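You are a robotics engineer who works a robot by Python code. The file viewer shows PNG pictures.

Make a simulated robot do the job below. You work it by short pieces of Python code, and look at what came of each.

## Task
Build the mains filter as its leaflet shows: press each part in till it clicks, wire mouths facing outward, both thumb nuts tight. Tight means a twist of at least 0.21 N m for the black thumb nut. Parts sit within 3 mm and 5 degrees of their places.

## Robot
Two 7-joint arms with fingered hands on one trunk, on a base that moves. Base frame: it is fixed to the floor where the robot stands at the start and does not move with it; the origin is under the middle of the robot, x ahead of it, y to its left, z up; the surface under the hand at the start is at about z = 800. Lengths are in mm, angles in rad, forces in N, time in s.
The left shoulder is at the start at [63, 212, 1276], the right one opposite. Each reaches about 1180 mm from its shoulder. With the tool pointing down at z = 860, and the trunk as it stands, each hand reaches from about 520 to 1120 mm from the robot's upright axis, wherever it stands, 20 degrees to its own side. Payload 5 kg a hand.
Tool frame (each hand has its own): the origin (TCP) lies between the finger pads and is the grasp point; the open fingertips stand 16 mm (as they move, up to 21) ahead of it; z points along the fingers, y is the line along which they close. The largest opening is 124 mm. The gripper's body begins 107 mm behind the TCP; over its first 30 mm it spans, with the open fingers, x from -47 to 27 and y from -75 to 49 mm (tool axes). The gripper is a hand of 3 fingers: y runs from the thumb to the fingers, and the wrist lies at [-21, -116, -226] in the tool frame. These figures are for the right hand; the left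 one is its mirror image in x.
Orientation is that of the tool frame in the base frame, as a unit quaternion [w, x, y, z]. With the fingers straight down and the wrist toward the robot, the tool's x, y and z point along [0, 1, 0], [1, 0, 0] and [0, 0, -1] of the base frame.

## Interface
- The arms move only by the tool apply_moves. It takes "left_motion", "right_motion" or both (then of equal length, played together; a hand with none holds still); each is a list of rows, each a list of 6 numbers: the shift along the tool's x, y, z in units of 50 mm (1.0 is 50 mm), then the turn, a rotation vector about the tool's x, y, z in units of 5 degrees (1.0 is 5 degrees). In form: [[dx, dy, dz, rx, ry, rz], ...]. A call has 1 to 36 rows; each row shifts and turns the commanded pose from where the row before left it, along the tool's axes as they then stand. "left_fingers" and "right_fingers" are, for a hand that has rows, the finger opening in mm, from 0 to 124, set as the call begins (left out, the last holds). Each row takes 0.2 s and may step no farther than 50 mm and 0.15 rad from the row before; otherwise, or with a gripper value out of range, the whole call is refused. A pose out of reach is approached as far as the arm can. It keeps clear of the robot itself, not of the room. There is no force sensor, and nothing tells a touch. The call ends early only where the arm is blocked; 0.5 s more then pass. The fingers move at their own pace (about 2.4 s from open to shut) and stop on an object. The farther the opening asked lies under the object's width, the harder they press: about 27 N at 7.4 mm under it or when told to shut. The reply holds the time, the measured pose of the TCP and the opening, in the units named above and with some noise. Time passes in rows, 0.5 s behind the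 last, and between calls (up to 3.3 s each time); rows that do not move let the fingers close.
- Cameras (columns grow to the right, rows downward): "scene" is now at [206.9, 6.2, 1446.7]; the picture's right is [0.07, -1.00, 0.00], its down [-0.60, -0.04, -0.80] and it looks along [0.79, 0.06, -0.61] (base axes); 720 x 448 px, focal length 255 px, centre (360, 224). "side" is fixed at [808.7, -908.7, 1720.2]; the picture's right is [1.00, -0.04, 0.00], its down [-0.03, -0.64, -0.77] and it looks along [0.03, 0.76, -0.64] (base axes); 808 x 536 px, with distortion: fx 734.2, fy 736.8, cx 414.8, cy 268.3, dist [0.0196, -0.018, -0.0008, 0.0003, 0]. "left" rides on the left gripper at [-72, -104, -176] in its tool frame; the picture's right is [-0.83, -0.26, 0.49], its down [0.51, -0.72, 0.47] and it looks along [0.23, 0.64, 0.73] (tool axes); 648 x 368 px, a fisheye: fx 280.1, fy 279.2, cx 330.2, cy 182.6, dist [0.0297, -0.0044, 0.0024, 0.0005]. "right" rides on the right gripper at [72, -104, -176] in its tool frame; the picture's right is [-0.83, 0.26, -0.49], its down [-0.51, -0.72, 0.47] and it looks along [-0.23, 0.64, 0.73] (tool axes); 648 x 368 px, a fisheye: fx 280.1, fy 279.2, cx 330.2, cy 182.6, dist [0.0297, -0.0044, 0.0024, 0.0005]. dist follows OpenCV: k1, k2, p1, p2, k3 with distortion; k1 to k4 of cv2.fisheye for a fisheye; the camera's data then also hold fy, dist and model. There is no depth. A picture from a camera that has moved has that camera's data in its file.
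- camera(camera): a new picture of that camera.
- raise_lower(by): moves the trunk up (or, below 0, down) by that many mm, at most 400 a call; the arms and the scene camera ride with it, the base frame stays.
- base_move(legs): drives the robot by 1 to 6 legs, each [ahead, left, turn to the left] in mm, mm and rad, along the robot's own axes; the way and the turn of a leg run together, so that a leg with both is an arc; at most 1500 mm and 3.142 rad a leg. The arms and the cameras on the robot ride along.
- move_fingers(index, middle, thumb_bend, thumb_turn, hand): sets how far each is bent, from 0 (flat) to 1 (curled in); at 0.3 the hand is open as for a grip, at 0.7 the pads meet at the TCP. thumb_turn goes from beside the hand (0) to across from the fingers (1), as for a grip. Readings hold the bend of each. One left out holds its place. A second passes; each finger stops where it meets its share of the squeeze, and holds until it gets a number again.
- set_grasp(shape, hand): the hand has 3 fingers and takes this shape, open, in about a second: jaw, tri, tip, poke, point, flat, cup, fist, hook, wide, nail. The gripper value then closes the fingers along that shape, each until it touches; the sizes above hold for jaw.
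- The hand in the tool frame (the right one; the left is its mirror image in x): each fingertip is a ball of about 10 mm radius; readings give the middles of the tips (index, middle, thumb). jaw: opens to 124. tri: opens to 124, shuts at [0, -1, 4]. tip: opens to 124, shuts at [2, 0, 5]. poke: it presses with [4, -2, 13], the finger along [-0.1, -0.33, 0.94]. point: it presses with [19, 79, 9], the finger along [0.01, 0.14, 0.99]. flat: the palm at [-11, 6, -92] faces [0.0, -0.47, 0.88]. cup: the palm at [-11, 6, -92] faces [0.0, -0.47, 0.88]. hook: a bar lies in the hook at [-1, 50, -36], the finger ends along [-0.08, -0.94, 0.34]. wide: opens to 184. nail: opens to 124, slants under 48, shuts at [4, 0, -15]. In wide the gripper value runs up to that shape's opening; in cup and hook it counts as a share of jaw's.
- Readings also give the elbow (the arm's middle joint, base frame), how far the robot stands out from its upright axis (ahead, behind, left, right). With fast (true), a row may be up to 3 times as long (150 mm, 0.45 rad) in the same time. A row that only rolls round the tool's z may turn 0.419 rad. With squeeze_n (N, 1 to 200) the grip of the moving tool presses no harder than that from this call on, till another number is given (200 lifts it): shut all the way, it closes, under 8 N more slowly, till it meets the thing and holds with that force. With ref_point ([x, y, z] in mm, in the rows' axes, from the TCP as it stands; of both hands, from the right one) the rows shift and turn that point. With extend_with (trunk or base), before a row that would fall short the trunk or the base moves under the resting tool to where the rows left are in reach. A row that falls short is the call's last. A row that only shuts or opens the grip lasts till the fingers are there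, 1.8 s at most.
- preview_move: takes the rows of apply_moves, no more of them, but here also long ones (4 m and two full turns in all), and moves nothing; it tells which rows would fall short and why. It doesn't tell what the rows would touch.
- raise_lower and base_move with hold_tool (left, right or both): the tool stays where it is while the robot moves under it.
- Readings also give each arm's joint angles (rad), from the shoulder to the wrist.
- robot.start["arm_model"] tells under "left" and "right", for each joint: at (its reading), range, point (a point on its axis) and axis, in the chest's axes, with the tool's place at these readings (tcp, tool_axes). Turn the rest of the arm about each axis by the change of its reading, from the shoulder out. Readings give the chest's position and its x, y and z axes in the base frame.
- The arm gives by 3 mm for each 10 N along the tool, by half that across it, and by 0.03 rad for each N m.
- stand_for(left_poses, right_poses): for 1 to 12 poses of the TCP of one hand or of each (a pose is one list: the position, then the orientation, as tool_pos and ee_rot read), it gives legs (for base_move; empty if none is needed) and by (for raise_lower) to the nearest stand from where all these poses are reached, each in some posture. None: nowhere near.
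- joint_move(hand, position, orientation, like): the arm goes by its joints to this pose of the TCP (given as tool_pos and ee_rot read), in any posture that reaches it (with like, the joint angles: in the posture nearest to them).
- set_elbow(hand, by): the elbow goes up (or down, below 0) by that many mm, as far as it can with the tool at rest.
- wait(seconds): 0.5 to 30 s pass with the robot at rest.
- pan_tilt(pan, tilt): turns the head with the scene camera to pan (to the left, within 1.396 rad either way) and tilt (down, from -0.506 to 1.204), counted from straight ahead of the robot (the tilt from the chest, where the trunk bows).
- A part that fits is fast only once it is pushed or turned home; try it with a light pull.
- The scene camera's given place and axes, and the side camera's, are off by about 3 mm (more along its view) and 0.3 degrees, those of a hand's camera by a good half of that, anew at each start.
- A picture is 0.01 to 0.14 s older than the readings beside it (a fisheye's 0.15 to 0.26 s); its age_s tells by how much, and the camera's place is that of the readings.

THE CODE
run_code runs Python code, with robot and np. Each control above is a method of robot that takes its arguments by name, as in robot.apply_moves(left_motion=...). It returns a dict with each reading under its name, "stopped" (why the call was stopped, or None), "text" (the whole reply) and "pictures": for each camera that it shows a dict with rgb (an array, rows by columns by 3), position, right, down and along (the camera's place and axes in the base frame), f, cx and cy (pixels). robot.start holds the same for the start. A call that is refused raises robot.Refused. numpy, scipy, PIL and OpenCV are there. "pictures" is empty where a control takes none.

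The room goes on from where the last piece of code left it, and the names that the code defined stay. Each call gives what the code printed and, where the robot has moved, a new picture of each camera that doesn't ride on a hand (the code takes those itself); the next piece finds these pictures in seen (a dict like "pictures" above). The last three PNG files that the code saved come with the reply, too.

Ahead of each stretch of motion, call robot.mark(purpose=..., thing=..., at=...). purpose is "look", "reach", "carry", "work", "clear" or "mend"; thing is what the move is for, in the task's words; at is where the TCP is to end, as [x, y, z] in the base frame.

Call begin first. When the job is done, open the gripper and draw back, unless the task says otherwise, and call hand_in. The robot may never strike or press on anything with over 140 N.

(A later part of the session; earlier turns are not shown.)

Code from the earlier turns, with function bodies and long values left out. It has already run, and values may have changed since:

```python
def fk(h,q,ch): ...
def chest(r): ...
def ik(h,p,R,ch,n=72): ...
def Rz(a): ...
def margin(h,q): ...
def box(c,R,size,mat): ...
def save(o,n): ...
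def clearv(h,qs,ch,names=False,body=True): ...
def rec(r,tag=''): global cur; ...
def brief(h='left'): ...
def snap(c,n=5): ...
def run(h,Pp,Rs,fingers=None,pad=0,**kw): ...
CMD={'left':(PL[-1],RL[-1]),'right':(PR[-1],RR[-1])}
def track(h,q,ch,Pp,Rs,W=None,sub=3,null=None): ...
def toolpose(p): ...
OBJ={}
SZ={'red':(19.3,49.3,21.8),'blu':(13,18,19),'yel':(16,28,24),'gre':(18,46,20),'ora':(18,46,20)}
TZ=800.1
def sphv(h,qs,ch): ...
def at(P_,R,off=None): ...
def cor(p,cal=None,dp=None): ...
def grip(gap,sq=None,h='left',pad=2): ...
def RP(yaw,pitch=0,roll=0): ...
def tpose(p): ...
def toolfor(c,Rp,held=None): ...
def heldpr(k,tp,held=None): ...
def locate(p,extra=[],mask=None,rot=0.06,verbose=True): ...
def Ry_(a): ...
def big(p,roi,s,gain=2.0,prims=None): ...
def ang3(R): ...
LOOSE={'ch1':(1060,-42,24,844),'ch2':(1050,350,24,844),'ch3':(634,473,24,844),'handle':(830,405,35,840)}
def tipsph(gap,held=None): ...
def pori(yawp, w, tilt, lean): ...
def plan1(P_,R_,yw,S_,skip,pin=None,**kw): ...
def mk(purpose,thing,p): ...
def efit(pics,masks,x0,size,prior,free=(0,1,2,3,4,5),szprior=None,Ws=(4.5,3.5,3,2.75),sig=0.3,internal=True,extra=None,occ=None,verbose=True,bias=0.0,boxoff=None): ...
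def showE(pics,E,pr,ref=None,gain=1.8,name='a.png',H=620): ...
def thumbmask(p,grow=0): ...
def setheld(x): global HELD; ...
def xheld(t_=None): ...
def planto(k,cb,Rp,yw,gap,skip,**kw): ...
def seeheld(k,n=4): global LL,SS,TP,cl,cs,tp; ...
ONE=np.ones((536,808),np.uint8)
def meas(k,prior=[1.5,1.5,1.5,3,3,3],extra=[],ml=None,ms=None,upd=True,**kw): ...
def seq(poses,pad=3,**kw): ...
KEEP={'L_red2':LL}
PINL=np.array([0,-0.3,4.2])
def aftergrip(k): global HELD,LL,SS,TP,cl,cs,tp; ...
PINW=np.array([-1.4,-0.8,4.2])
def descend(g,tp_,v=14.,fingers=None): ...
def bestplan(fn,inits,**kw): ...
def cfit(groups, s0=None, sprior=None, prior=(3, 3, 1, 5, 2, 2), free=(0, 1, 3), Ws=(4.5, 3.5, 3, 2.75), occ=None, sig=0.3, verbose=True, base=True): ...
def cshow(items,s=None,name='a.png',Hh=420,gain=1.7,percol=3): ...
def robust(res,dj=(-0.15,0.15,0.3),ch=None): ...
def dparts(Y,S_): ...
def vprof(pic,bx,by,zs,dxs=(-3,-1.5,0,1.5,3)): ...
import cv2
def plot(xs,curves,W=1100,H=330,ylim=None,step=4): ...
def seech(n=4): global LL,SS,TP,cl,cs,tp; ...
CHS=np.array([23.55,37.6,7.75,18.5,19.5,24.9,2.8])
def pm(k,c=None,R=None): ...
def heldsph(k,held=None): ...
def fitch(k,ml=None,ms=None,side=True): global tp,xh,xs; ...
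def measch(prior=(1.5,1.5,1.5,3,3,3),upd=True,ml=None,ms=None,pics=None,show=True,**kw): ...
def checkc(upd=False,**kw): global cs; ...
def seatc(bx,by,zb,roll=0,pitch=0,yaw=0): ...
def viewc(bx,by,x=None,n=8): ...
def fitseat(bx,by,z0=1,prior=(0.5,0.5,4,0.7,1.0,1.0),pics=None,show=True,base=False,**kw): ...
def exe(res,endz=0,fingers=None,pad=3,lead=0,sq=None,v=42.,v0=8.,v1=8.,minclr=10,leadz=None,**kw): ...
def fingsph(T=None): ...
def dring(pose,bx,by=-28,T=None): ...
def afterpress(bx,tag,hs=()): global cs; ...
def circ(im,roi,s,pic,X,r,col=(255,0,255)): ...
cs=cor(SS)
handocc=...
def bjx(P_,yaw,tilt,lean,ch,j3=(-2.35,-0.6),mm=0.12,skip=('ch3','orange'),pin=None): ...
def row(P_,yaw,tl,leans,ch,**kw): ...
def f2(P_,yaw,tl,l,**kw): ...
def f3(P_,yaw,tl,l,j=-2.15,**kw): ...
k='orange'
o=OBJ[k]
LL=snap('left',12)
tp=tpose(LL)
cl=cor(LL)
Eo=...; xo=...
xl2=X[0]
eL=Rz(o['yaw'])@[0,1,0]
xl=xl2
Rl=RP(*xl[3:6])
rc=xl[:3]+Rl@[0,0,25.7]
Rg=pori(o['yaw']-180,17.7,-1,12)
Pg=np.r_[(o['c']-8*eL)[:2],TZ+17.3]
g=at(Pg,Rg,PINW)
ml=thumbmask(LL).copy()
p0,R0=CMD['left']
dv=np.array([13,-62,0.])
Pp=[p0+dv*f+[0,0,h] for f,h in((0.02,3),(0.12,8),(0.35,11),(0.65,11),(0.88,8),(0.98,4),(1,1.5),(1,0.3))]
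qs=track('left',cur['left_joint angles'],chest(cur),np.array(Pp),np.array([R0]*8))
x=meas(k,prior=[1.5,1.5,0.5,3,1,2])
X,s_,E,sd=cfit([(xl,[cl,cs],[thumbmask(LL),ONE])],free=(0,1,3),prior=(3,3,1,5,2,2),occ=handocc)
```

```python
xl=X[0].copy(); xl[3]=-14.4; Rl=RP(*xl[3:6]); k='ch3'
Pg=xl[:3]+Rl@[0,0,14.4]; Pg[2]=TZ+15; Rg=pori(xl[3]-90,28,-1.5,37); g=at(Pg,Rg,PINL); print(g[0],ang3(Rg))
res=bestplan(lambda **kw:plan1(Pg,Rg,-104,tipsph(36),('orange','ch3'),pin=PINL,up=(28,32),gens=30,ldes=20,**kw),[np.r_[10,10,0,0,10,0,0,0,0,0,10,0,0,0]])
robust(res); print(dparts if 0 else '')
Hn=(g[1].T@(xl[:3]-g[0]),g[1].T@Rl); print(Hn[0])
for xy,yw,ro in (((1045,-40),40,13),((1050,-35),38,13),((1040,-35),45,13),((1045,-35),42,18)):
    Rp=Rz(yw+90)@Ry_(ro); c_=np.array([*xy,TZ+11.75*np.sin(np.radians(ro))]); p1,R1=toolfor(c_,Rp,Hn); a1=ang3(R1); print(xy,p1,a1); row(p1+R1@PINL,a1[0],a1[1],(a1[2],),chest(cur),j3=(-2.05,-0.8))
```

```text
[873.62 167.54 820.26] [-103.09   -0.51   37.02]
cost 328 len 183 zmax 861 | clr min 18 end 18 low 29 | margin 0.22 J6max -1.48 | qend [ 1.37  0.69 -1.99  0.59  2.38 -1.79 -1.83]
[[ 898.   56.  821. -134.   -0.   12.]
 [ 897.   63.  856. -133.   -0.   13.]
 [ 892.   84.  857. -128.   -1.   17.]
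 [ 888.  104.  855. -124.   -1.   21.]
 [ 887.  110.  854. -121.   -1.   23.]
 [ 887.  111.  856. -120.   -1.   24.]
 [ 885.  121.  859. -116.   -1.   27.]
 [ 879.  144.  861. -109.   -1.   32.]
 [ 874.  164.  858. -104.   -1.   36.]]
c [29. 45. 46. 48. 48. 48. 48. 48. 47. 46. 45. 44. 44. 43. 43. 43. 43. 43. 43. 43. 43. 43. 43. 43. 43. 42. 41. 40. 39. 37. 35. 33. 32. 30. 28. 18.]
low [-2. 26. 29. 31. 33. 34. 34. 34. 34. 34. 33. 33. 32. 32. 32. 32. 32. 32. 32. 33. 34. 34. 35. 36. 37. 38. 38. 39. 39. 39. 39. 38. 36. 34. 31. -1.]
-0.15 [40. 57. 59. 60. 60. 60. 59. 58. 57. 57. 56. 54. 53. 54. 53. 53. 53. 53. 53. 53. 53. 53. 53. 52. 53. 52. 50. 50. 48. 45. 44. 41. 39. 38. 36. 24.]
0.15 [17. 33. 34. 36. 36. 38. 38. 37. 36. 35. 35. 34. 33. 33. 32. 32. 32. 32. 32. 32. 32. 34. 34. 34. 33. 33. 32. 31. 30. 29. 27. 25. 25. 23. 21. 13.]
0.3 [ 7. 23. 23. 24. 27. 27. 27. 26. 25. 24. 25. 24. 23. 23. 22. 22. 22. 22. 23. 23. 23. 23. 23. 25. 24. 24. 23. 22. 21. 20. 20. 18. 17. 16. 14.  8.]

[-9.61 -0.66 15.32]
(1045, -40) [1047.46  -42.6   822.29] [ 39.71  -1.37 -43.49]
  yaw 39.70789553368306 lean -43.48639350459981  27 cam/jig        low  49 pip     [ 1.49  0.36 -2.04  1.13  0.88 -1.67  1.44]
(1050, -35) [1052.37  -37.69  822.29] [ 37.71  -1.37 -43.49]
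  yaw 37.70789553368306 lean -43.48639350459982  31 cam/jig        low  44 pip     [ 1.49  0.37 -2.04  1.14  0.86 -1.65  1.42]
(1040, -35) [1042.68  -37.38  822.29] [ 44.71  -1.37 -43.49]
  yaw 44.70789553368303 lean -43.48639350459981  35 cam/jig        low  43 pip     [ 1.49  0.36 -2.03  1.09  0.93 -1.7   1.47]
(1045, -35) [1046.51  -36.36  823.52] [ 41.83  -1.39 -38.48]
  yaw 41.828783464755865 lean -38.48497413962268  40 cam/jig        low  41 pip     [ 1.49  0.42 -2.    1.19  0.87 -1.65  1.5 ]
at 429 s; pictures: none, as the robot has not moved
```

```python
mk('mend','choke',g[0])
exe(res,endz=26,fingers=36,lead=2); YAW=-103
LL=snap('left',8); SS=snap('side',8); TP=toolpose(LL); locate(LL); tp=tpose(LL); cl,cs=cor(LL),cor(SS); print(tp[0],ang3(tp[1]),tp[0]-CMD['left'][0],cur['left_fingertips'])
X,s_,E,sd=cfit([(xl,[cl],[thumbmask(LL)])],free=(0,1,3),prior=(3,3,1,5,2,2),s0=[23.6,37.4,8,18,19.5,25.7,2.75]); cshow([(X[0],cl,E[0][0]),(X[0],cs,None)],name='a.png',Hh=520)
save(big(cl,(0,0,648,368),2,1.5),'b.png')
```

```text
rows 9 minclr 26 bulge/leaflet margin 0.23 dq 0.09 pred [ 1.42  0.74 -2.    0.69  2.38 -1.78 -1.78]
t 432.5 stop None | left [871.6, 168.3, 845.9] gap 36.0 q [ 1.42  0.75 -1.97  0.7   2.35 -1.78 -1.77] E [671.5, 176.9, 1242.0] clr 23 bulge/leaflet chest [306.1, -340.4, 1373.2]
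dp [ 0.09 -0.12  0.11 -0.01  0.01  0.02] n 3 rms 0.27 max 0.56
[871.2  169.13 848.76] [-103.27   -0.37   37.16] [-2.42  1.59  2.5 ] [[-1.2, 27.9, 5.8], [12.4, -4.5, -56.4], [-0.4, -27.9, 2.9]]
cfit [856.74 172.41 813.8  -11.26   0.    93.5 ] d [-0.56  0.46  0.    3.14  0.    0.  ] sd [0.37 0.25 1.39] [(0, 23)]
at 433 s; pictures: scene, side, a.png, b.png
```

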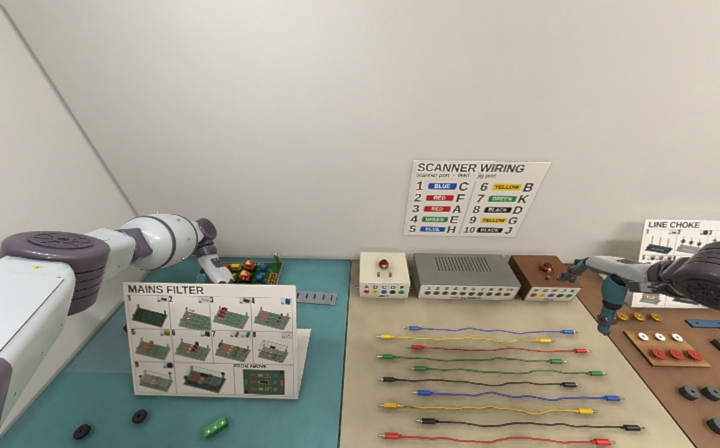

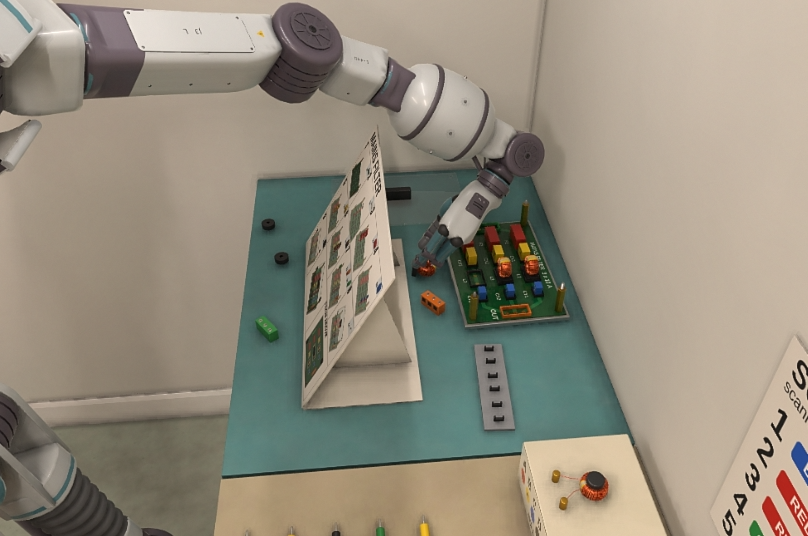

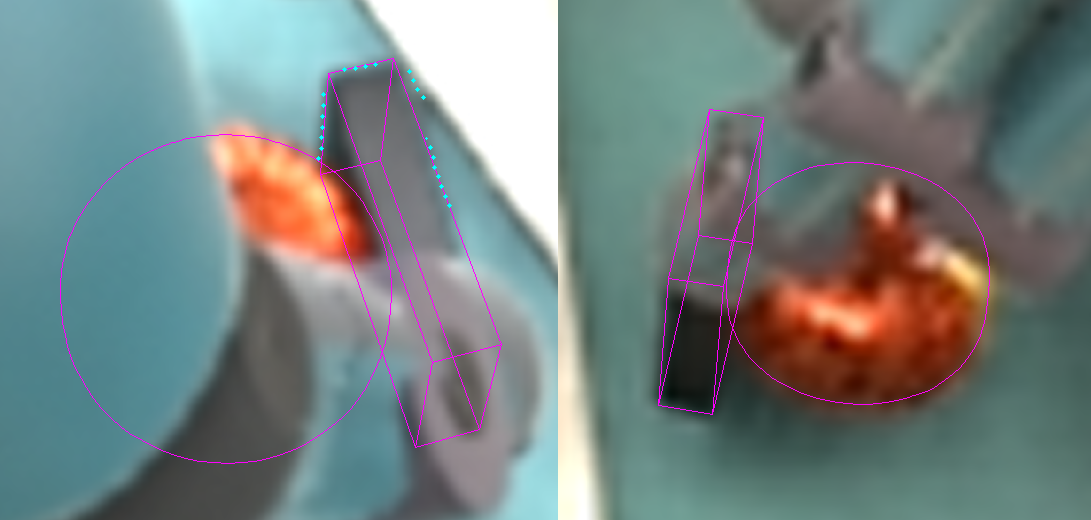

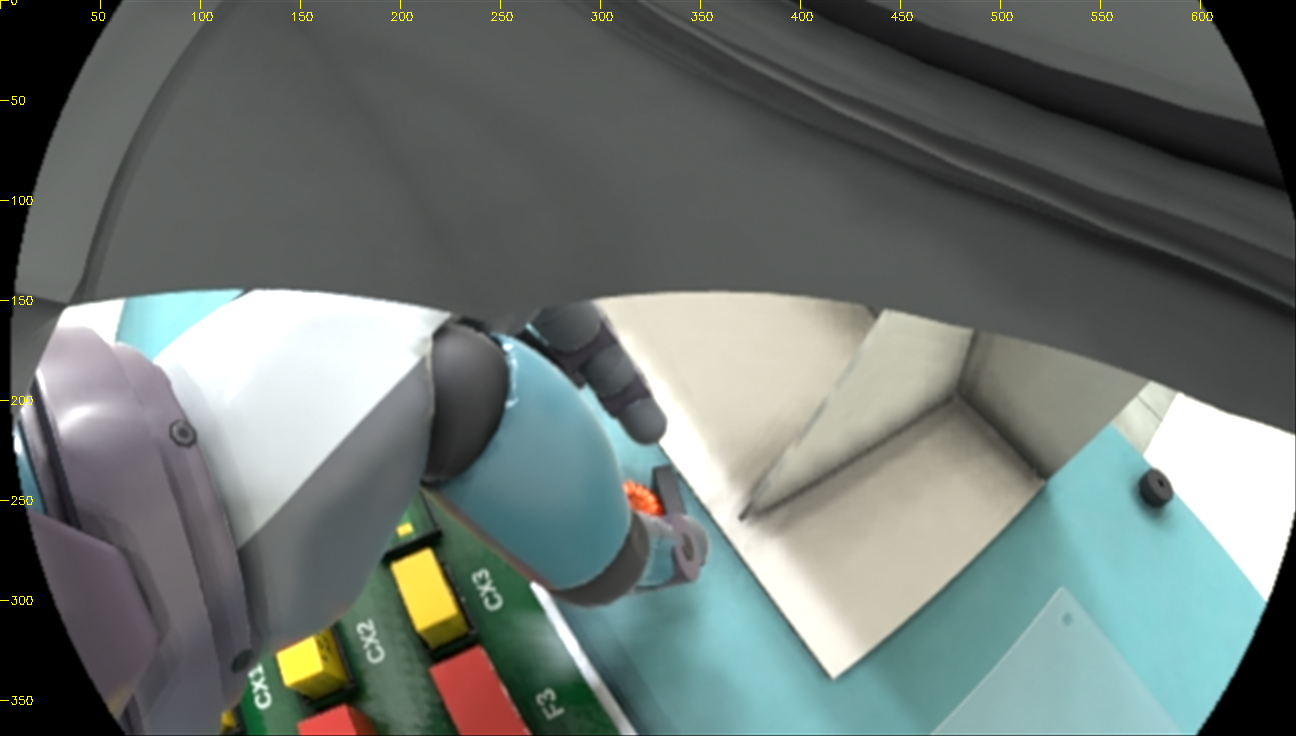

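```python
def camfore(q,ch=None):
    ch=ch or chest(cur); X=sphv('left',np.array(q,float)[None],ch)[0]; w=(X[0]+X[1])/2; e=(X[7]+X[8])/2; u=(e-w)/np.linalg.norm(e-w)
    out=[]
    p,R=fk('left',np.array(q,float),ch)[:2]
    for c in ([-72,-104,-176],[-76,-114,-188]):
        v=p+R@np.array(c,float)-w; t=v@u; out+= [t,np.linalg.norm(v-t*u)]
    return np.round(out),[round(float((X[i]-w)@u)) for i in (2,3,4,5,6)]
print('now',camfore(cur['left_joint angles']))
ch=chest(cur)
for ln in (37,34,31):
    Rg_=pori(xl[3]-90,28,-1.5,ln); p_,R_=at(Pg,Rg_,PINL); qs=ik('left',p_,R_,ch,360); qs=qs[(margin('left',qs)>0.1)&(qs[:,5]<0)&(qs[:,3]>0.2)&(qs[:,0]>0)]; c,nm=clearv('left',qs,ch,True)
    for j in (-1.95,-2.15,-2.35):
        i=np.abs(qs[:,2]-j).argmin(); print(ln,qs[i],'%.0f'%c[i],nm[i],camfore(qs[i])[0])
save(big(cs,(410,90,560,230),7,1.3),'a.png')
```

```text
now (array([94., 49., 94., 46.]), [70, 150, 189, 279, 349])
37 [ 1.36  0.69 -1.94  0.59  2.34 -1.8  -1.82] 17 bulge/leaflet [93. 53. 92. 50.]
37 [ 1.41  0.67 -2.15  0.59  2.5  -1.76 -1.86] 24 bulge/leaflet [90. 56. 90. 53.]
37 [ 1.46  0.64 -2.34  0.59  2.66 -1.73 -1.9 ] 32 bulge/leaflet [88. 59. 88. 56.]
34 [ 1.38  0.74 -1.96  0.67  2.36 -1.73 -1.82] 12 bulge/leaflet [91. 55. 91. 51.]
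34 [ 1.44  0.72 -2.15  0.67  2.5  -1.7  -1.86] 21 bulge/leaflet [89. 59. 89. 54.]
34 [ 1.5   0.68 -2.35  0.67  2.66 -1.66 -1.91] 30 bulge/leaflet [86. 63. 87. 58.]
31 [ 1.4   0.78 -1.95  0.75  2.36 -1.68 -1.82] 8 bulge/leaflet [89. 58. 90. 53.]
31 [ 1.46  0.76 -2.14  0.75  2.5  -1.64 -1.87] 17 bulge/leaflet [86. 62. 88. 57.]
31 [ 1.53  0.72 -2.35  0.75  2.66 -1.6  -1.93] 28 bulge/leaflet [83. 67. 85. 61.]
at 433 s; pictures: a.png
```

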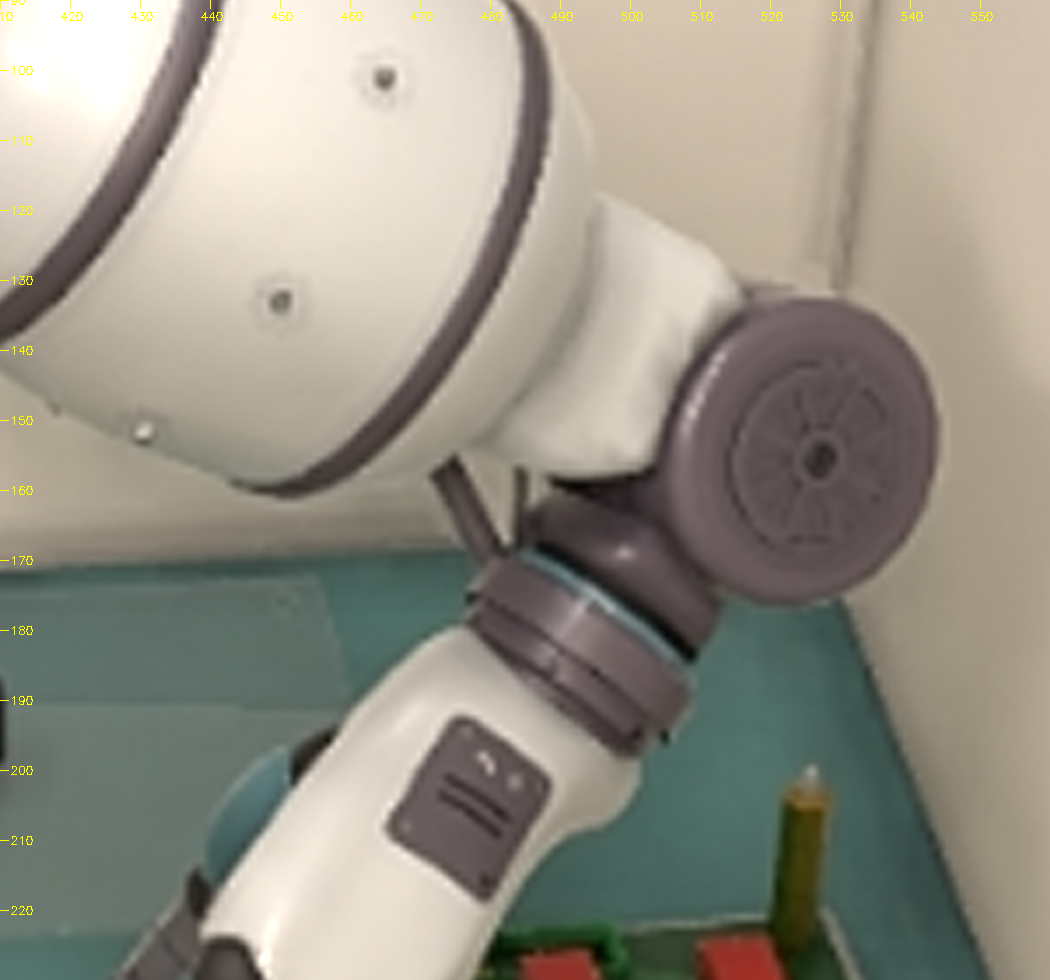

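```python
e0=tp[0]-CMD['left'][0]
descend(g,tp); brief()
LL=snap('left',8); SS=snap('side',8); TP=toolpose(LL); locate(LL); tp=tpose(LL); cl,cs=cor(LL),cor(SS); print(tp[0]-g[0],ang3(tp[1]),'err',tp[0]-CMD['left'][0],'before',e0)
T=np.array(cur['left_fingertips']); print([np.round(Rl.T@(tp[0]+tp[1]@t-xl[:3]),1) for t in T[::2]],[round((tp[0]+tp[1]@t)[2]-TZ,1) for t in T[::2]])
cshow([(xl,cl,None),(xl,cs,None)],name='a.png',Hh=520)
```

```text
t 433.5 stop None | left [874.5, 166.5, 818.9] gap 36.0 q [ 1.37  0.69 -1.98  0.59  2.38 -1.78 -1.83] E [682.3, 150.1, 1217.0] clr 18 bulge/leaflet chest [306.5, -340.5, 1372.9]
too few landmarks ['tF3']
[ 0.31 -0.52 -1.04] [-103.05   -0.48   36.76] err [-2.12  1.07  1.47] before [-2.42  1.59  2.5 ]
[array([ -2.6, -28.7,  13.4]), array([-4. , 27.2, 14.4])] [np.float64(13.6), np.float64(15.0)]
at 434 s; pictures: scene, side, a.png
```

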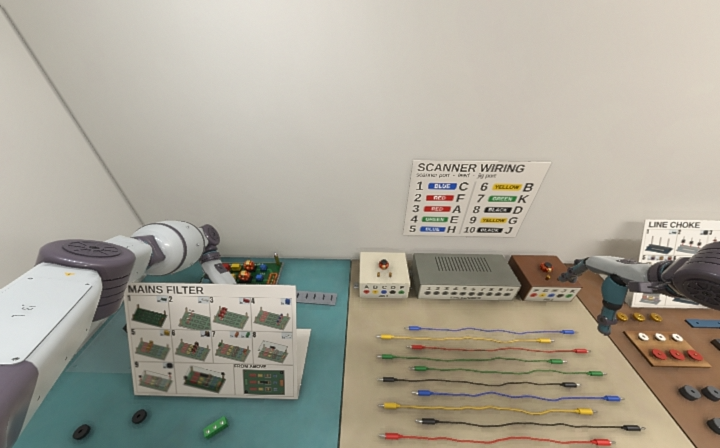

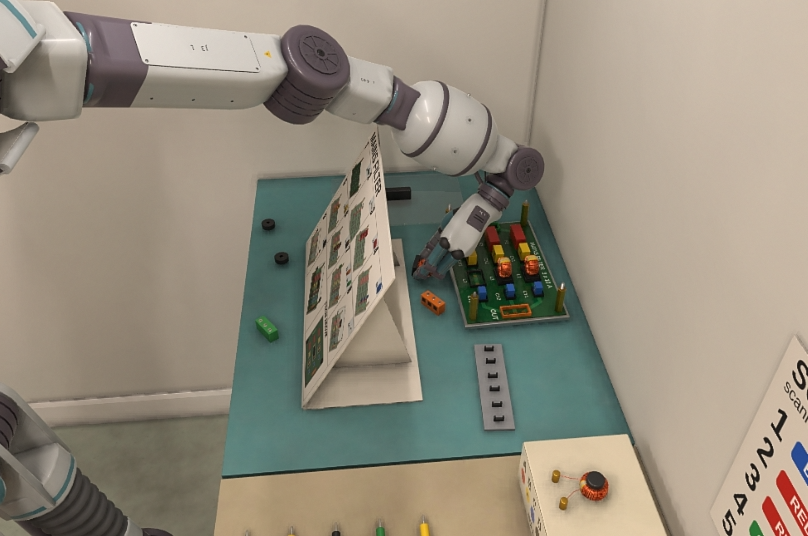

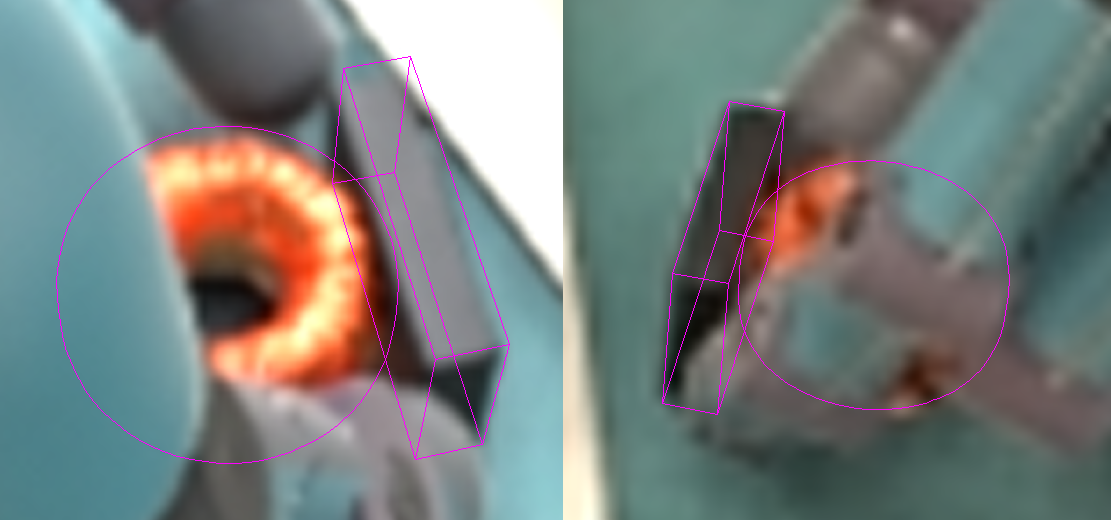

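```python
CHS2=np.array([23.6,37.4,8,18,19.5,25.7,2.75])
grip(0,sq=15,pad=2); brief()
LL=snap('left',8); SS=snap('side',8); TP=toolpose(LL); tp=TP; cl,cs=cor(LL),cor(SS); print(tp[0]-g[0],ang3(tp[1]),'err',tp[0]-CMD['left'][0],cur['left_fingertips'])
HELD=(tp[1].T@(xl[:3]-tp[0]),tp[1].T@Rl)
X,s_,E,sd=cfit([(xl,[cl],[thumbmask(LL,2)])],free=(0,1,2,3,4,5),prior=(2,2,0.7,3,1.5,1.5),s0=CHS2); x=X[0]; cshow([(x,cl,E[0][0]),(x,cs,None)],s=CHS2,name='a.png',Hh=520)
Rx_=RP(*x[3:6]); T=np.array(cur['left_fingertips']); print([np.round(Rx_.T@(tp[0]+tp[1]@t-x[:3]),1) for t in T[::2]])
```

```text
t 435.3 stop None | left [874.7, 166.7, 819.1] gap 28.7 q [ 1.37  0.69 -1.98  0.59  2.37 -1.78 -1.83] E [682.0, 153.2, 1219.3] clr 18 bulge/leaflet chest [306.5, -340.5, 1372.9]
[ 0.46 -0.35 -0.73] [-103.06   -0.39   36.72] err [-1.97  1.24  1.77] [[-2.2, 22.1, 5.3], [11.9, -3.8, -70.2], [0.1, -25.9, 3.6]]
cfit [856.49 172.04 813.8  -16.85   0.31  94.21] d [-0.81  0.09 -0.   -2.45  0.31  0.71] sd [0.48 0.5  0.67 0.75 1.43 1.3 ] [(28, 37)]
[array([ -4.1, -21.9,  14.5]), array([-3.5, 26.2, 14.2])]
at 435 s; pictures: scene, side, a.png
```

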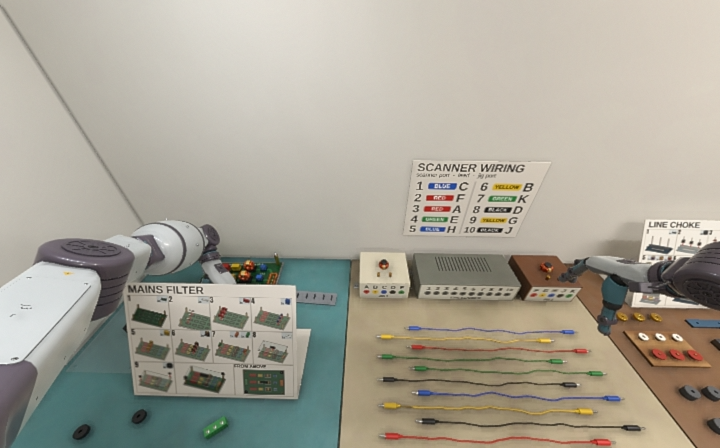

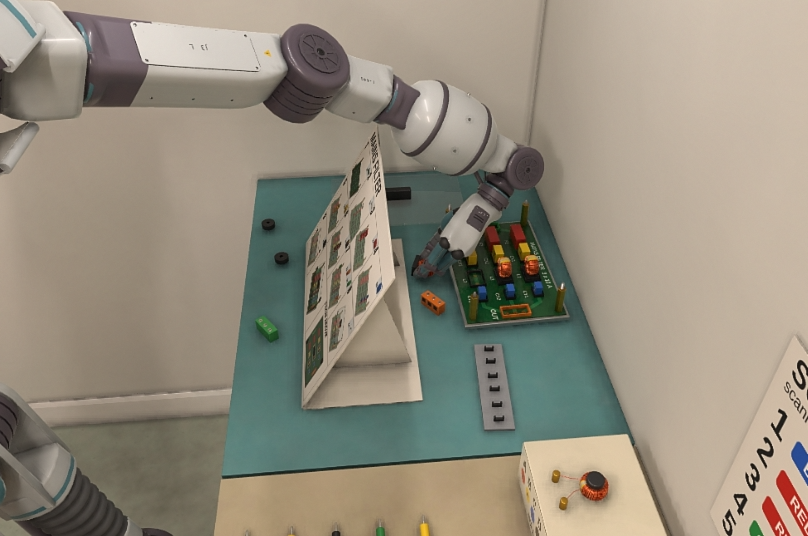

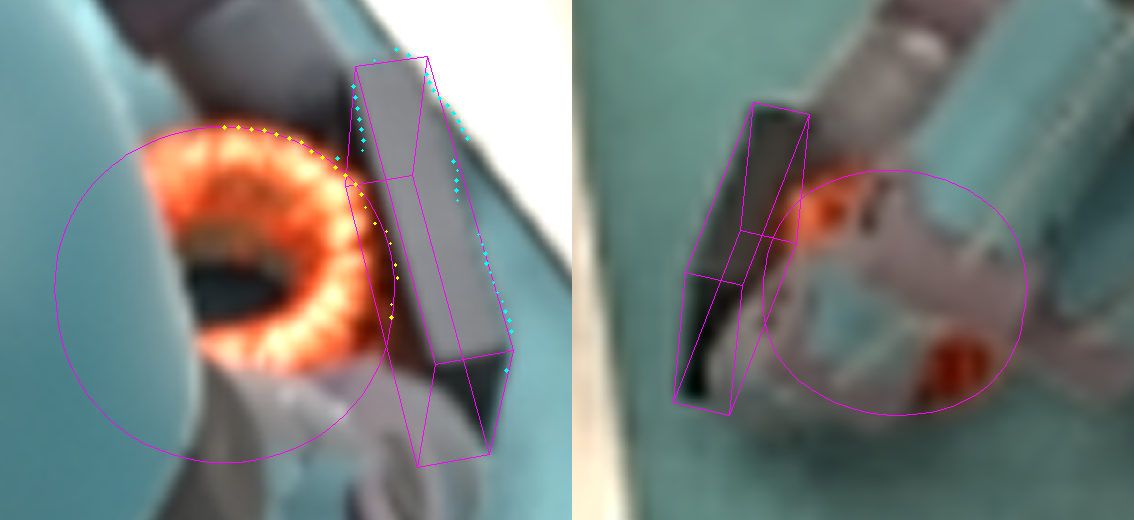

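```python
x=0.5*(x+xl); setheld(x)
ro=13; Rp=Rz(43+90)@Ry_(ro); cb=np.array([1042,-35,TZ+11.8*np.sin(np.radians(ro))])
inits=[np.r_[30,30,0,0,60,0,0,0,0,0,70,0,0,0,0,0,60,0,0,0],np.r_[40,30,30,10,70,0,8,-10,40,20,90,0,10,-5,20,10,70,0,8,0],np.r_[30,30,0,-30,60,0,8,-10,0,-40,80,0,10,-5,0,-20,60,0,8,0]]
res=bestplan(lambda **kw:planto(k,cb,Rp,43,28,('ch3',),up=(25,28),gens=50,ldes=24,nv=3,**kw),inits)
robust(res); print([camfore(q)[0][1] for q in res['qs'][::3]])
```

```text
held [-10.87  -0.83  15.25] board [-163.05   31.42   -1.7 ] [-20.83   0.16  93.86]
hand [1043.91  -37.08  823.08] [ 42.87  -2.62 -44.14]
cost 1080 len 356 zmax 901 | clr min 19 end 32 low 14 | margin 0.21 J6max -0.58 | qend [ 1.54  0.33 -2.15  1.1   0.99 -1.66  1.5 ]
hand [1043.91  -37.08  823.08] [ 42.87  -2.62 -44.14]
cost 1079 len 357 zmax 903 | clr min 19 end 32 low 15 | margin 0.21 J6max -0.57 | qend [ 1.53  0.33 -2.13  1.1   0.97 -1.67  1.49]
hand [1043.91  -37.08  823.08] [ 42.87  -2.62 -44.14]
cost 1080 len 354 zmax 901 | clr min 19 end 32 low 14 | margin 0.21 J6max -0.54 | qend [ 1.52  0.34 -2.11  1.1   0.95 -1.68  1.49]
[[ 876.  166.  818. -103.   -1.   37.]
 [ 883.  158.  863.  -94.    2.   31.]
 [ 907.  130.  889.  -69.    8.   14.]
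 [ 941.   97.  902.  -48.   11.    1.]
 [ 976.   66.  901.  -36.   11.   -4.]
 [1005.   39.  891.  -27.   11.   -9.]
 [1026.   14.  880.  -13.   10.  -16.]
 [1038.  -13.  870.   13.    5.  -29.]
 [1043.  -34.  859.   38.   -1.  -42.]]
c [19. 26. 27. 27. 28. 33. 36. 40. 36. 30. 27. 27. 28. 30. 33. 36. 40. 45. 50. 56. 62. 68. 73. 71. 67. 64. 60. 56. 54. 55. 58. 51. 39. 34. 32. 32.]
low [-17.   8.  15.  22.  29.  37.  44.  47.  48.  50.  48.  42.  38.  36.  32.  29.  27.  27.  25.  24.  24.  24.  24.  26.  28.  26.  32.  39.  37.  35.  33.
  31.  29.  26.  22.  -6.]
-0.15 [24. 32. 34. 34. 36. 41. 43. 46. 36. 30. 27. 27. 28. 30. 33. 36. 40. 45. 50. 56. 62. 68. 74. 79. 74. 70. 66. 63. 61. 60. 58. 51. 39. 34. 33. 33.]
0.15 [14. 19. 19. 19. 19. 24. 29. 32. 36. 30. 27. 27. 28. 30. 33. 36. 40. 45. 50. 56. 62. 66. 64. 59. 56. 52. 48. 45. 43. 43. 46. 48. 39. 34. 33. 33.]
0.3 [ 5. 13. 12. 11. 11. 14. 21. 26. 34. 30. 27. 27. 28. 30. 33. 36. 40. 45. 50. 56. 59. 57. 52. 50. 46. 42. 38. 34. 31. 30. 32. 36. 39. 34. 33. 33.]
[np.float64(54.0), np.float64(48.0), np.float64(64.0), np.float64(94.0), np.float64(105.0), np.float64(106.0), np.float64(103.0), np.float64(97.0), np.float64(83.0), np.float64(58.0), np.float64(51.0), np.float64(63.0)]
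at 435 s; pictures: none, as the robot has not moved
```

```python
mk('mend','choke',res['p1'])
exe(res,endz=12,v=36); YAW=43
seech(6); LL0=LL; locate(LL,extra=heldpr(k,TP)); tp=tpose(LL); cl=cor(LL); print(tp[0]-CMD['left'][0]); xo=xheld(); print(xo)
X,s_,E,sd=cfit([(xo,[cl,cs],[thumbmask(LL,2),ONE])],free=(0,1,2,3,4,5),prior=(2,2,2,3,3,5),s0=CHS2,occ=handocc); x=X[0]; cshow([(x,cl,E[0][0]),(x,cs,E[0][1])],s=CHS2,name='a.png',Hh=520)
save(big(cl,(0,0,648,368),2,1.5),'b.png')
```

```text
rows 24 minclr 22 bulge/leaflet margin 0.22 dq 0.36 pred [ 1.57  0.33 -2.18  1.13  1.02 -1.66  1.51]
t 441.1 stop None | left [1041.9, -37.1, 835.5] gap 29.0 q [ 1.51  0.37 -2.06  1.14  0.91 -1.71  1.48] E [765.3, 15.0, 1253.1] clr 33 cam/jig chest [307.0, -340.4, 1372.4]
tool [1043.12  -38.93  835.56] [ 42.55  -2.55 -44.31] err [-0.79 -1.86  0.48] tips [[-2.2, 22.1, 5.3], [-0.5, -24.7, 2.8]] gap 29.0
too few landmarks []
[-0.79 -1.86  0.48]
[1041.17  -36.83  817.04  132.69    0.07   12.84]
cfit [1041.31  -36.02  816.62  133.48   -0.05   14.81] d [ 0.14  0.81 -0.43  0.79 -0.12  1.97] sd [0.37 1.27 0.49 1.62 0.75 1.15] [(28, 37), (14, 1)]
at 441 s; pictures: scene, side, a.png, b.png
```

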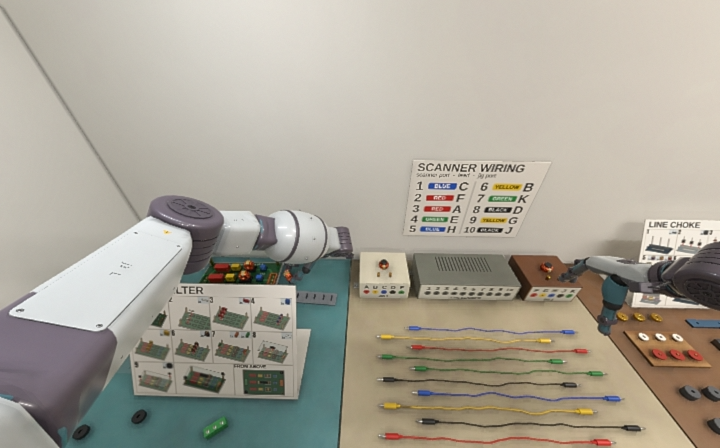

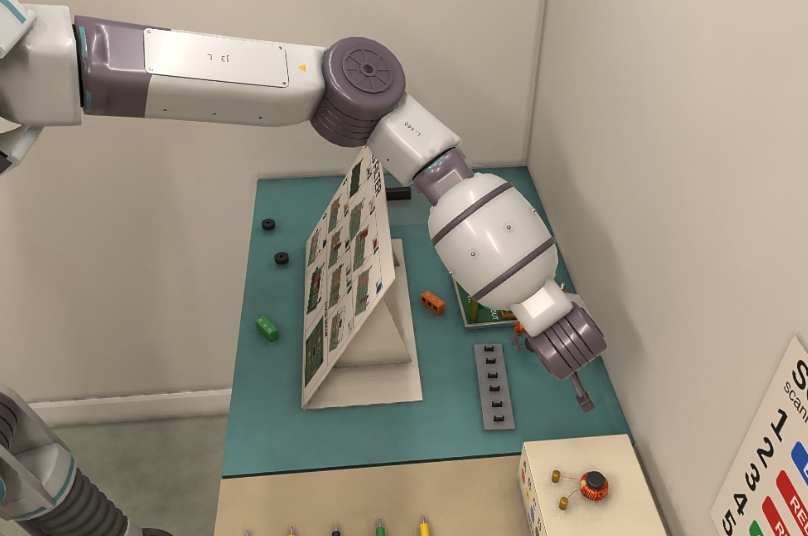

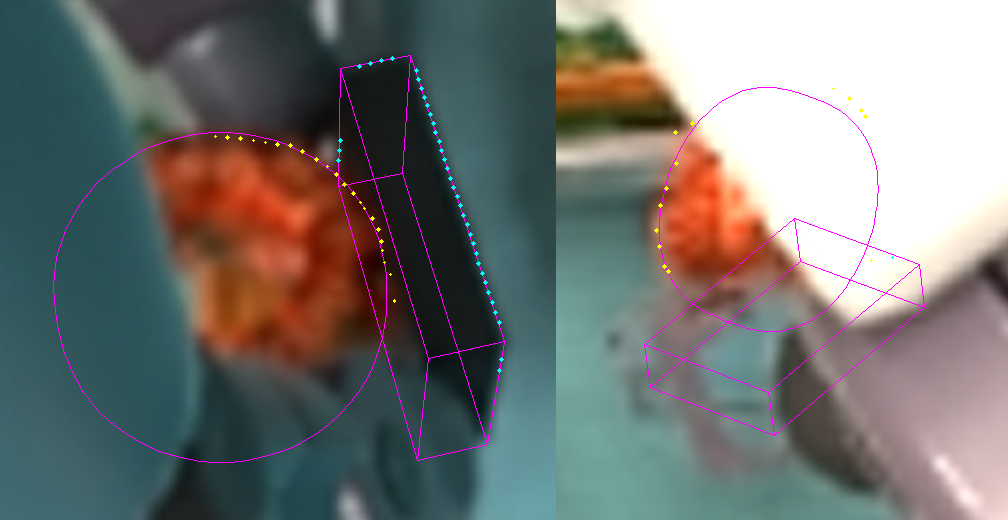

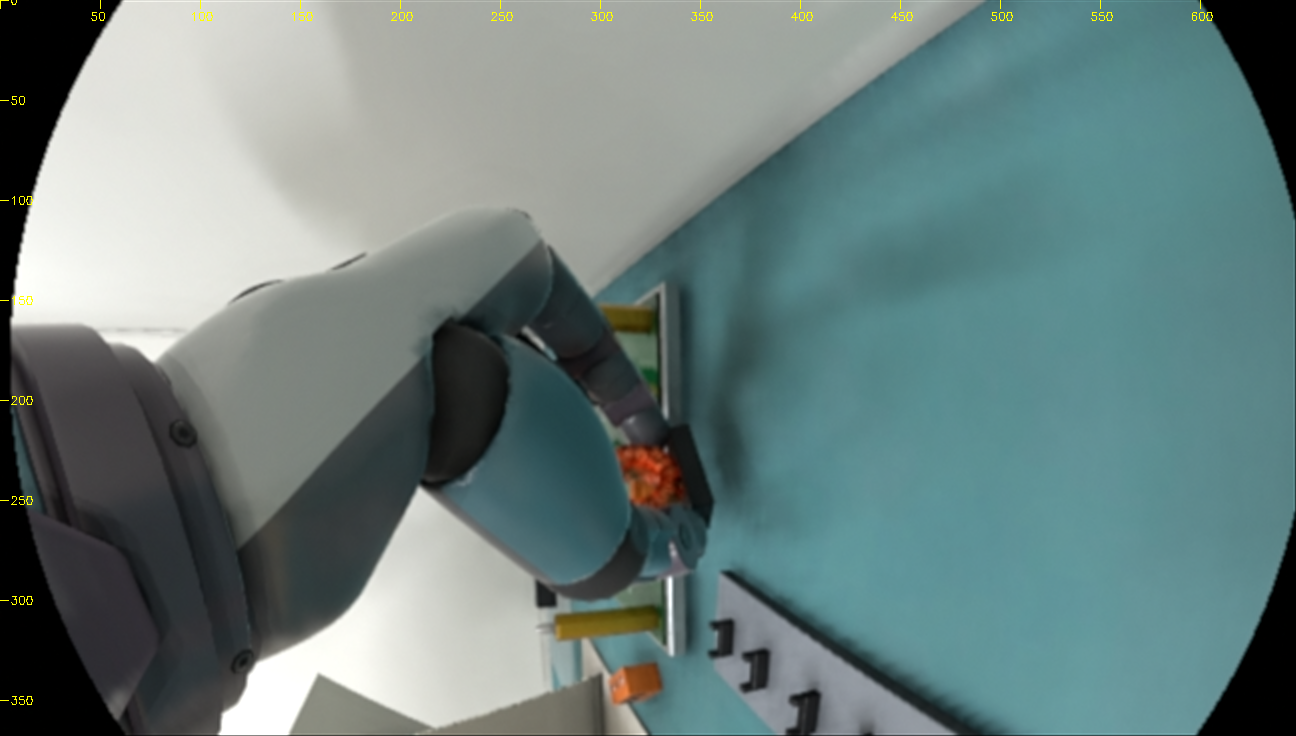

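```python
setheld(0.5*(x+xo)); ro=9.5; Rp=Rz(133)@Ry_(ro); zb=TZ+11.8*np.sin(np.radians(ro))
tg=[toolfor(np.array([1041.5,-36.3,zb+h]),Rz(133)@Ry_(r_)) for h,r_ in((8,12),(4,10),(1.5,ro),(0.0,ro))]
q=track('left',cur['left_joint angles'],chest(cur),np.array([t[0] for t in tg]),np.array([t[1] for t in tg])); print(clearv('left',q,chest(cur),True),ang3(tg[-1][1]))
mk('mend','choke',tg[-1][0])
seq(tg,pad=1); grip(42,pad=2); brief()
seech(6); x0=np.r_[1041.5,-36.3,TZ,133,0,0]
X,s_,E,sd=cfit([(x0,[cl],[thumbmask(LL,2)])],free=(0,1,2,3,4,5),prior=(2,2,1,3,2,4),s0=CHS2,occ=handocc); x=X[0]; cshow([(x,cl,E[0][0]),(x,cs,None)],s=CHS2,name='a.png',Hh=520)
```

```text
held [-10.85  -0.52  15.58] board [   1.63 -192.85    1.33] [-52.12   0.01  13.82]
(array([28.31, 26.15, 24.87, 23.91]), ['cam/jig', 'cam/jig', 'wrist/jig', 'wrist/jig']) [ 42.28  -2.51 -48.63]
t 444.0 stop None | left [1043.8, -36.5, 821.3] gap 40.8 q [ 1.49  0.31 -2.1   1.04  0.93 -1.72  1.42] E [772.5, -12.3, 1240.1] clr 27 wrist/jig chest [307.3, -340.5, 1372.0]
tool [1044.31  -38.28  821.48] [ 42.42  -2.58 -48.35] err [-0.81 -0.29 -0.33] tips [[-1.5, 31.0, 5.4], [-0.1, -31.7, 2.6]] gap 40.8
cfit [1041.69  -36.5   801.35  134.65    0.49   -1.83] d [ 0.19 -0.2  -0.55  1.65  0.49 -1.83] sd [0.29 1.43 0.59 1.42 0.63 1.53] [(37, 47)]
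at 444 s; pictures: scene, side, a.png
```

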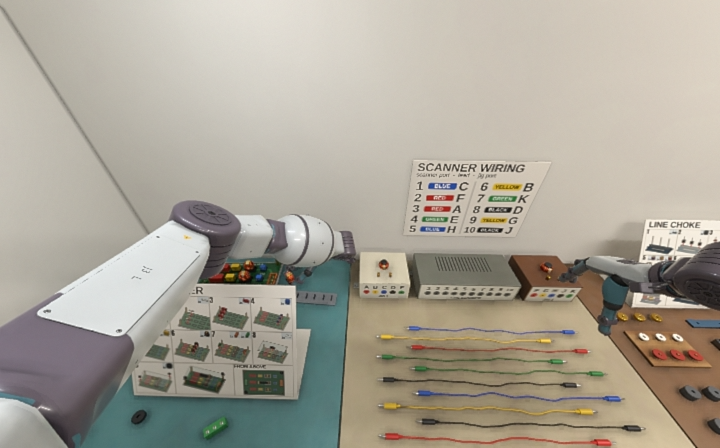

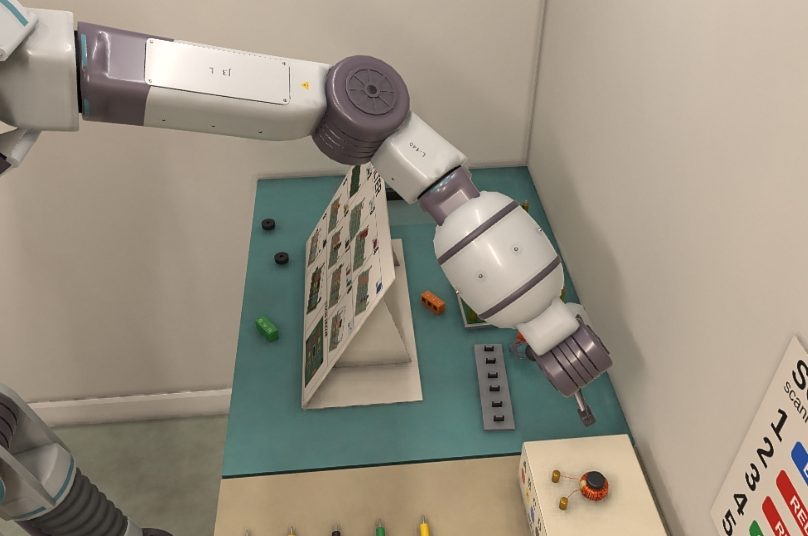

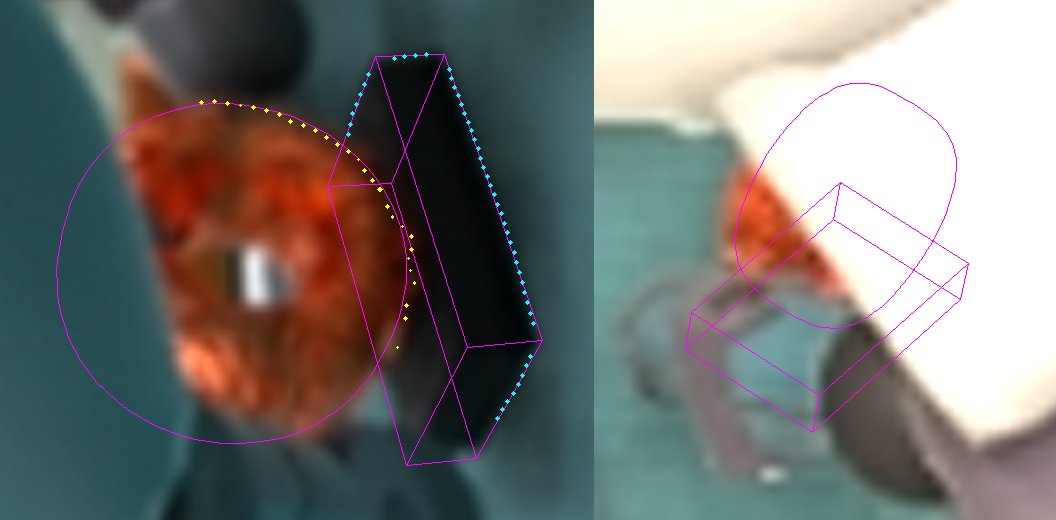

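```python
o=OBJ['ch3']; o['c']=np.array([1041.3,-36.3,TZ]); o['yaw']=-46.; LOOSE['ch3']=(1041.3,-36.3,21,846); ZC=36.3
Rg=pori(o['yaw'],19.5,1.5,-1); Pg=np.r_[o['c'][:2],TZ+ZC]; g=at(Pg,Rg,PINW); print(g[0],ang3(Rg))
res=bestplan(lambda **kw:plan1(Pg,Rg,-43,tipsph(42),(),pin=PINW,up=(45,32),gens=30,ldes=12,**kw),[np.r_[5,5,0,0,0,0,0,0,0,0,0,0,0,0]])
robust(res)
```

```text
[1042.86  -35.94  842.41] [-42.38   1.43  -1.09]
cost 606 len 105 zmax 884 | clr min 25 end 31 low 10 | margin 0.23 J6max -0.38 | qend [ 1.61  0.89 -2.05  1.46  1.75 -0.38 -0.32]
[[1045.  -38.  822.   43.   -3.  -48.]
 [1045.  -38.  875.   41.   -2.  -47.]
 [1044.  -38.  880.   33.   -0.  -43.]
 [1044.  -37.  880.   24.    3.  -37.]
 [1044.  -37.  881.   14.    6.  -31.]
 [1044.  -37.  882.    3.    9.  -25.]
 [1043.  -37.  883.  -11.    9.  -17.]
 [1043.  -36.  884.  -28.    6.   -8.]
 [1043.  -36.  880.  -40.    2.   -2.]]
c [25. 28. 28. 28. 30. 31. 34. 38. 42. 47. 53. 56. 56. 56. 56. 56. 56. 57. 57. 57. 57. 58. 58. 59. 60. 61. 63. 64. 64. 64. 64. 63. 60. 56. 53. 31.]
low [-4.  7. 10. 13. 15. 17. 18. 19. 19. 19. 19. 18. 18. 17. 17. 17. 16. 16. 16. 15. 15. 16. 16. 16. 17. 18. 18. 19. 20. 20. 19. 19. 17. 15. 13. -3.]
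-0.15 [26. 28. 28. 29. 30. 32. 34. 38. 42. 47. 53. 56. 56. 56. 56. 56. 56. 57. 57. 57. 57. 58. 58. 59. 60. 61. 63. 64. 65. 67. 68. 69. 69. 66. 63. 41.]
0.15 [24. 28. 28. 29. 30. 31. 34. 38. 42. 47. 51. 51. 50. 51. 50. 50. 52. 51. 53. 54. 53. 54. 55. 55. 53. 53. 53. 54. 53. 54. 55. 53. 50. 46. 44. 22.]
0.3 [23. 28. 28. 28. 30. 31. 34. 38. 40. 38. 37. 35. 35. 36. 35. 37. 39. 41. 40. 41. 42. 43. 43. 44. 44. 43. 43. 42. 43. 44. 43. 44. 41. 37. 35. 11.]
at 444 s; pictures: none, as the robot has not moved
```

```python
mk('mend','choke',g[0])
exe(res,endz=30); YAW=-42
seech(6); CHS_old=CHS.copy(); fitch(k)
```

```text
rows 16 minclr 28 cam/jig margin 0.24 dq 0.31 pred [ 1.68  0.91 -2.08  1.5   1.75 -0.41 -0.29]
t 447.9 stop None | left [1041.0, -35.3, 872.6] gap 40.8 q [ 1.66  0.92 -2.04  1.5   1.73 -0.42 -0.29] E [640.6, 236.6, 1326.4] clr 51 bulge/leaflet chest [307.1, -340.7, 1372.2]
tool [1041.38  -34.5   874.08] [-42.56   1.29  -1.21] err [-1.48  1.44  1.67] tips [[-1.5, 31.0, 5.4], [-0.1, -31.7, 2.6]] gap 40.8
cfit [1041.73  -34.59  801.9   -47.11    0.      0.  ] d [ 0.43  1.71  0.   -1.11  0.    0.  ] sd [0.24 0.28 1.36] [(45, 20)]
cfit [1041.7   -33.52  801.93  -47.8     0.      0.  ] d [-0.02  1.07  0.03 -0.7   0.    0.  ] sd [0.39 0.14 0.8  0.74] [(58, 35)]
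tool corr [ 0.02 -1.07 -0.03] yaw -47.641409360167934
at 448 s; pictures: scene, side, a.png
```

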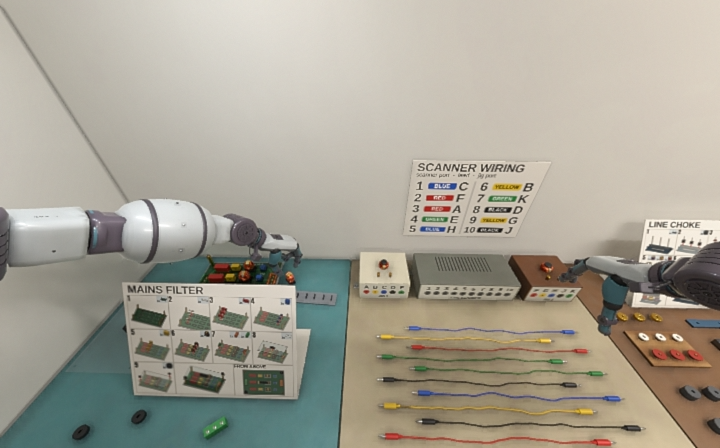

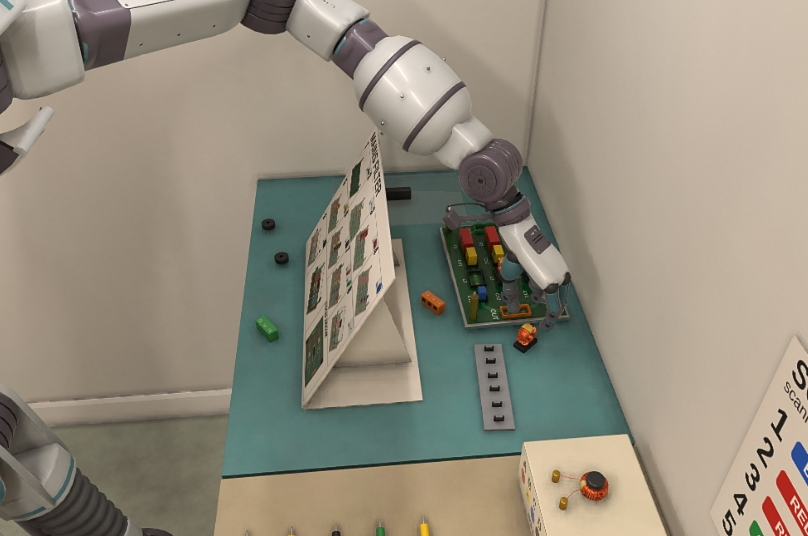

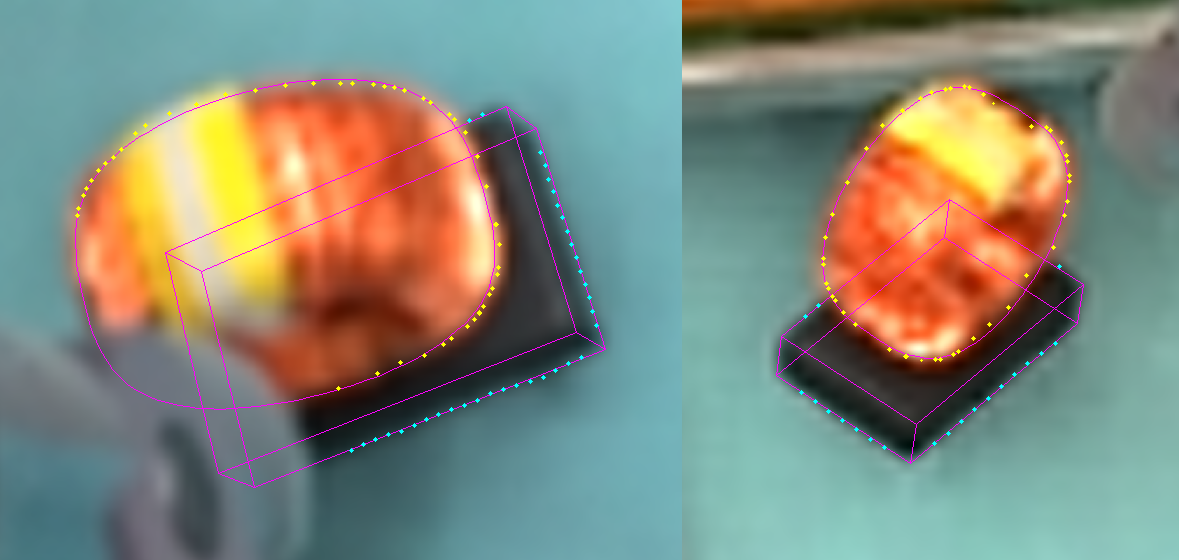

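```python
ZC=36.5
Rg=pori(o['yaw'],19.5,0.5,-1); Pg=np.r_[o['c'][:2],TZ+ZC]; g=at(Pg,Rg,PINW); print(g[0]-tp[0],ang3(Rg))
descend(g,tp,fingers=32); grip(0,sq=17,pad=2); brief()
aftergrip(k); x=measch(prior=(3,3,0.8,3,2,2),pics=[cl],show=False); cshow([(x,cl,None),(x,cs,None)],Hh=560)
```

```text
[  1.84   1.35 -31.43] [-44.03   0.44  -1.03]
t 451.2 stop None | left [1043.1, -33.1, 841.3] gap 15.9 q [ 1.58  0.9  -2.01  1.45  1.81 -0.39 -0.42] E [642.5, 228.2, 1305.6] clr 26 bulge/leaflet chest [307.3, -340.4, 1372.1]
tool [1041.75  -34.83  841.87] [-43.88   0.47  -1.05] vs goal [-1.5  -0.61 -0.75] tips [[-2.4, 15.9, 4.8], [0.4, -17.1, 2.7]] 15.9
cfit [1040.96  -34.5   802.26  -49.57    0.5     1.76] d [-0.77  0.09  0.35 -1.93  0.5   1.76] sd [0.4  0.2  0.75 0.89 0.56 0.65] [(52, 34)]
held [-1.04 -0.47 39.61] board [   1.52 -190.92  -13.25] [-54.78   0.5    1.76]
at 451 s; pictures: scene, side, a.png
```

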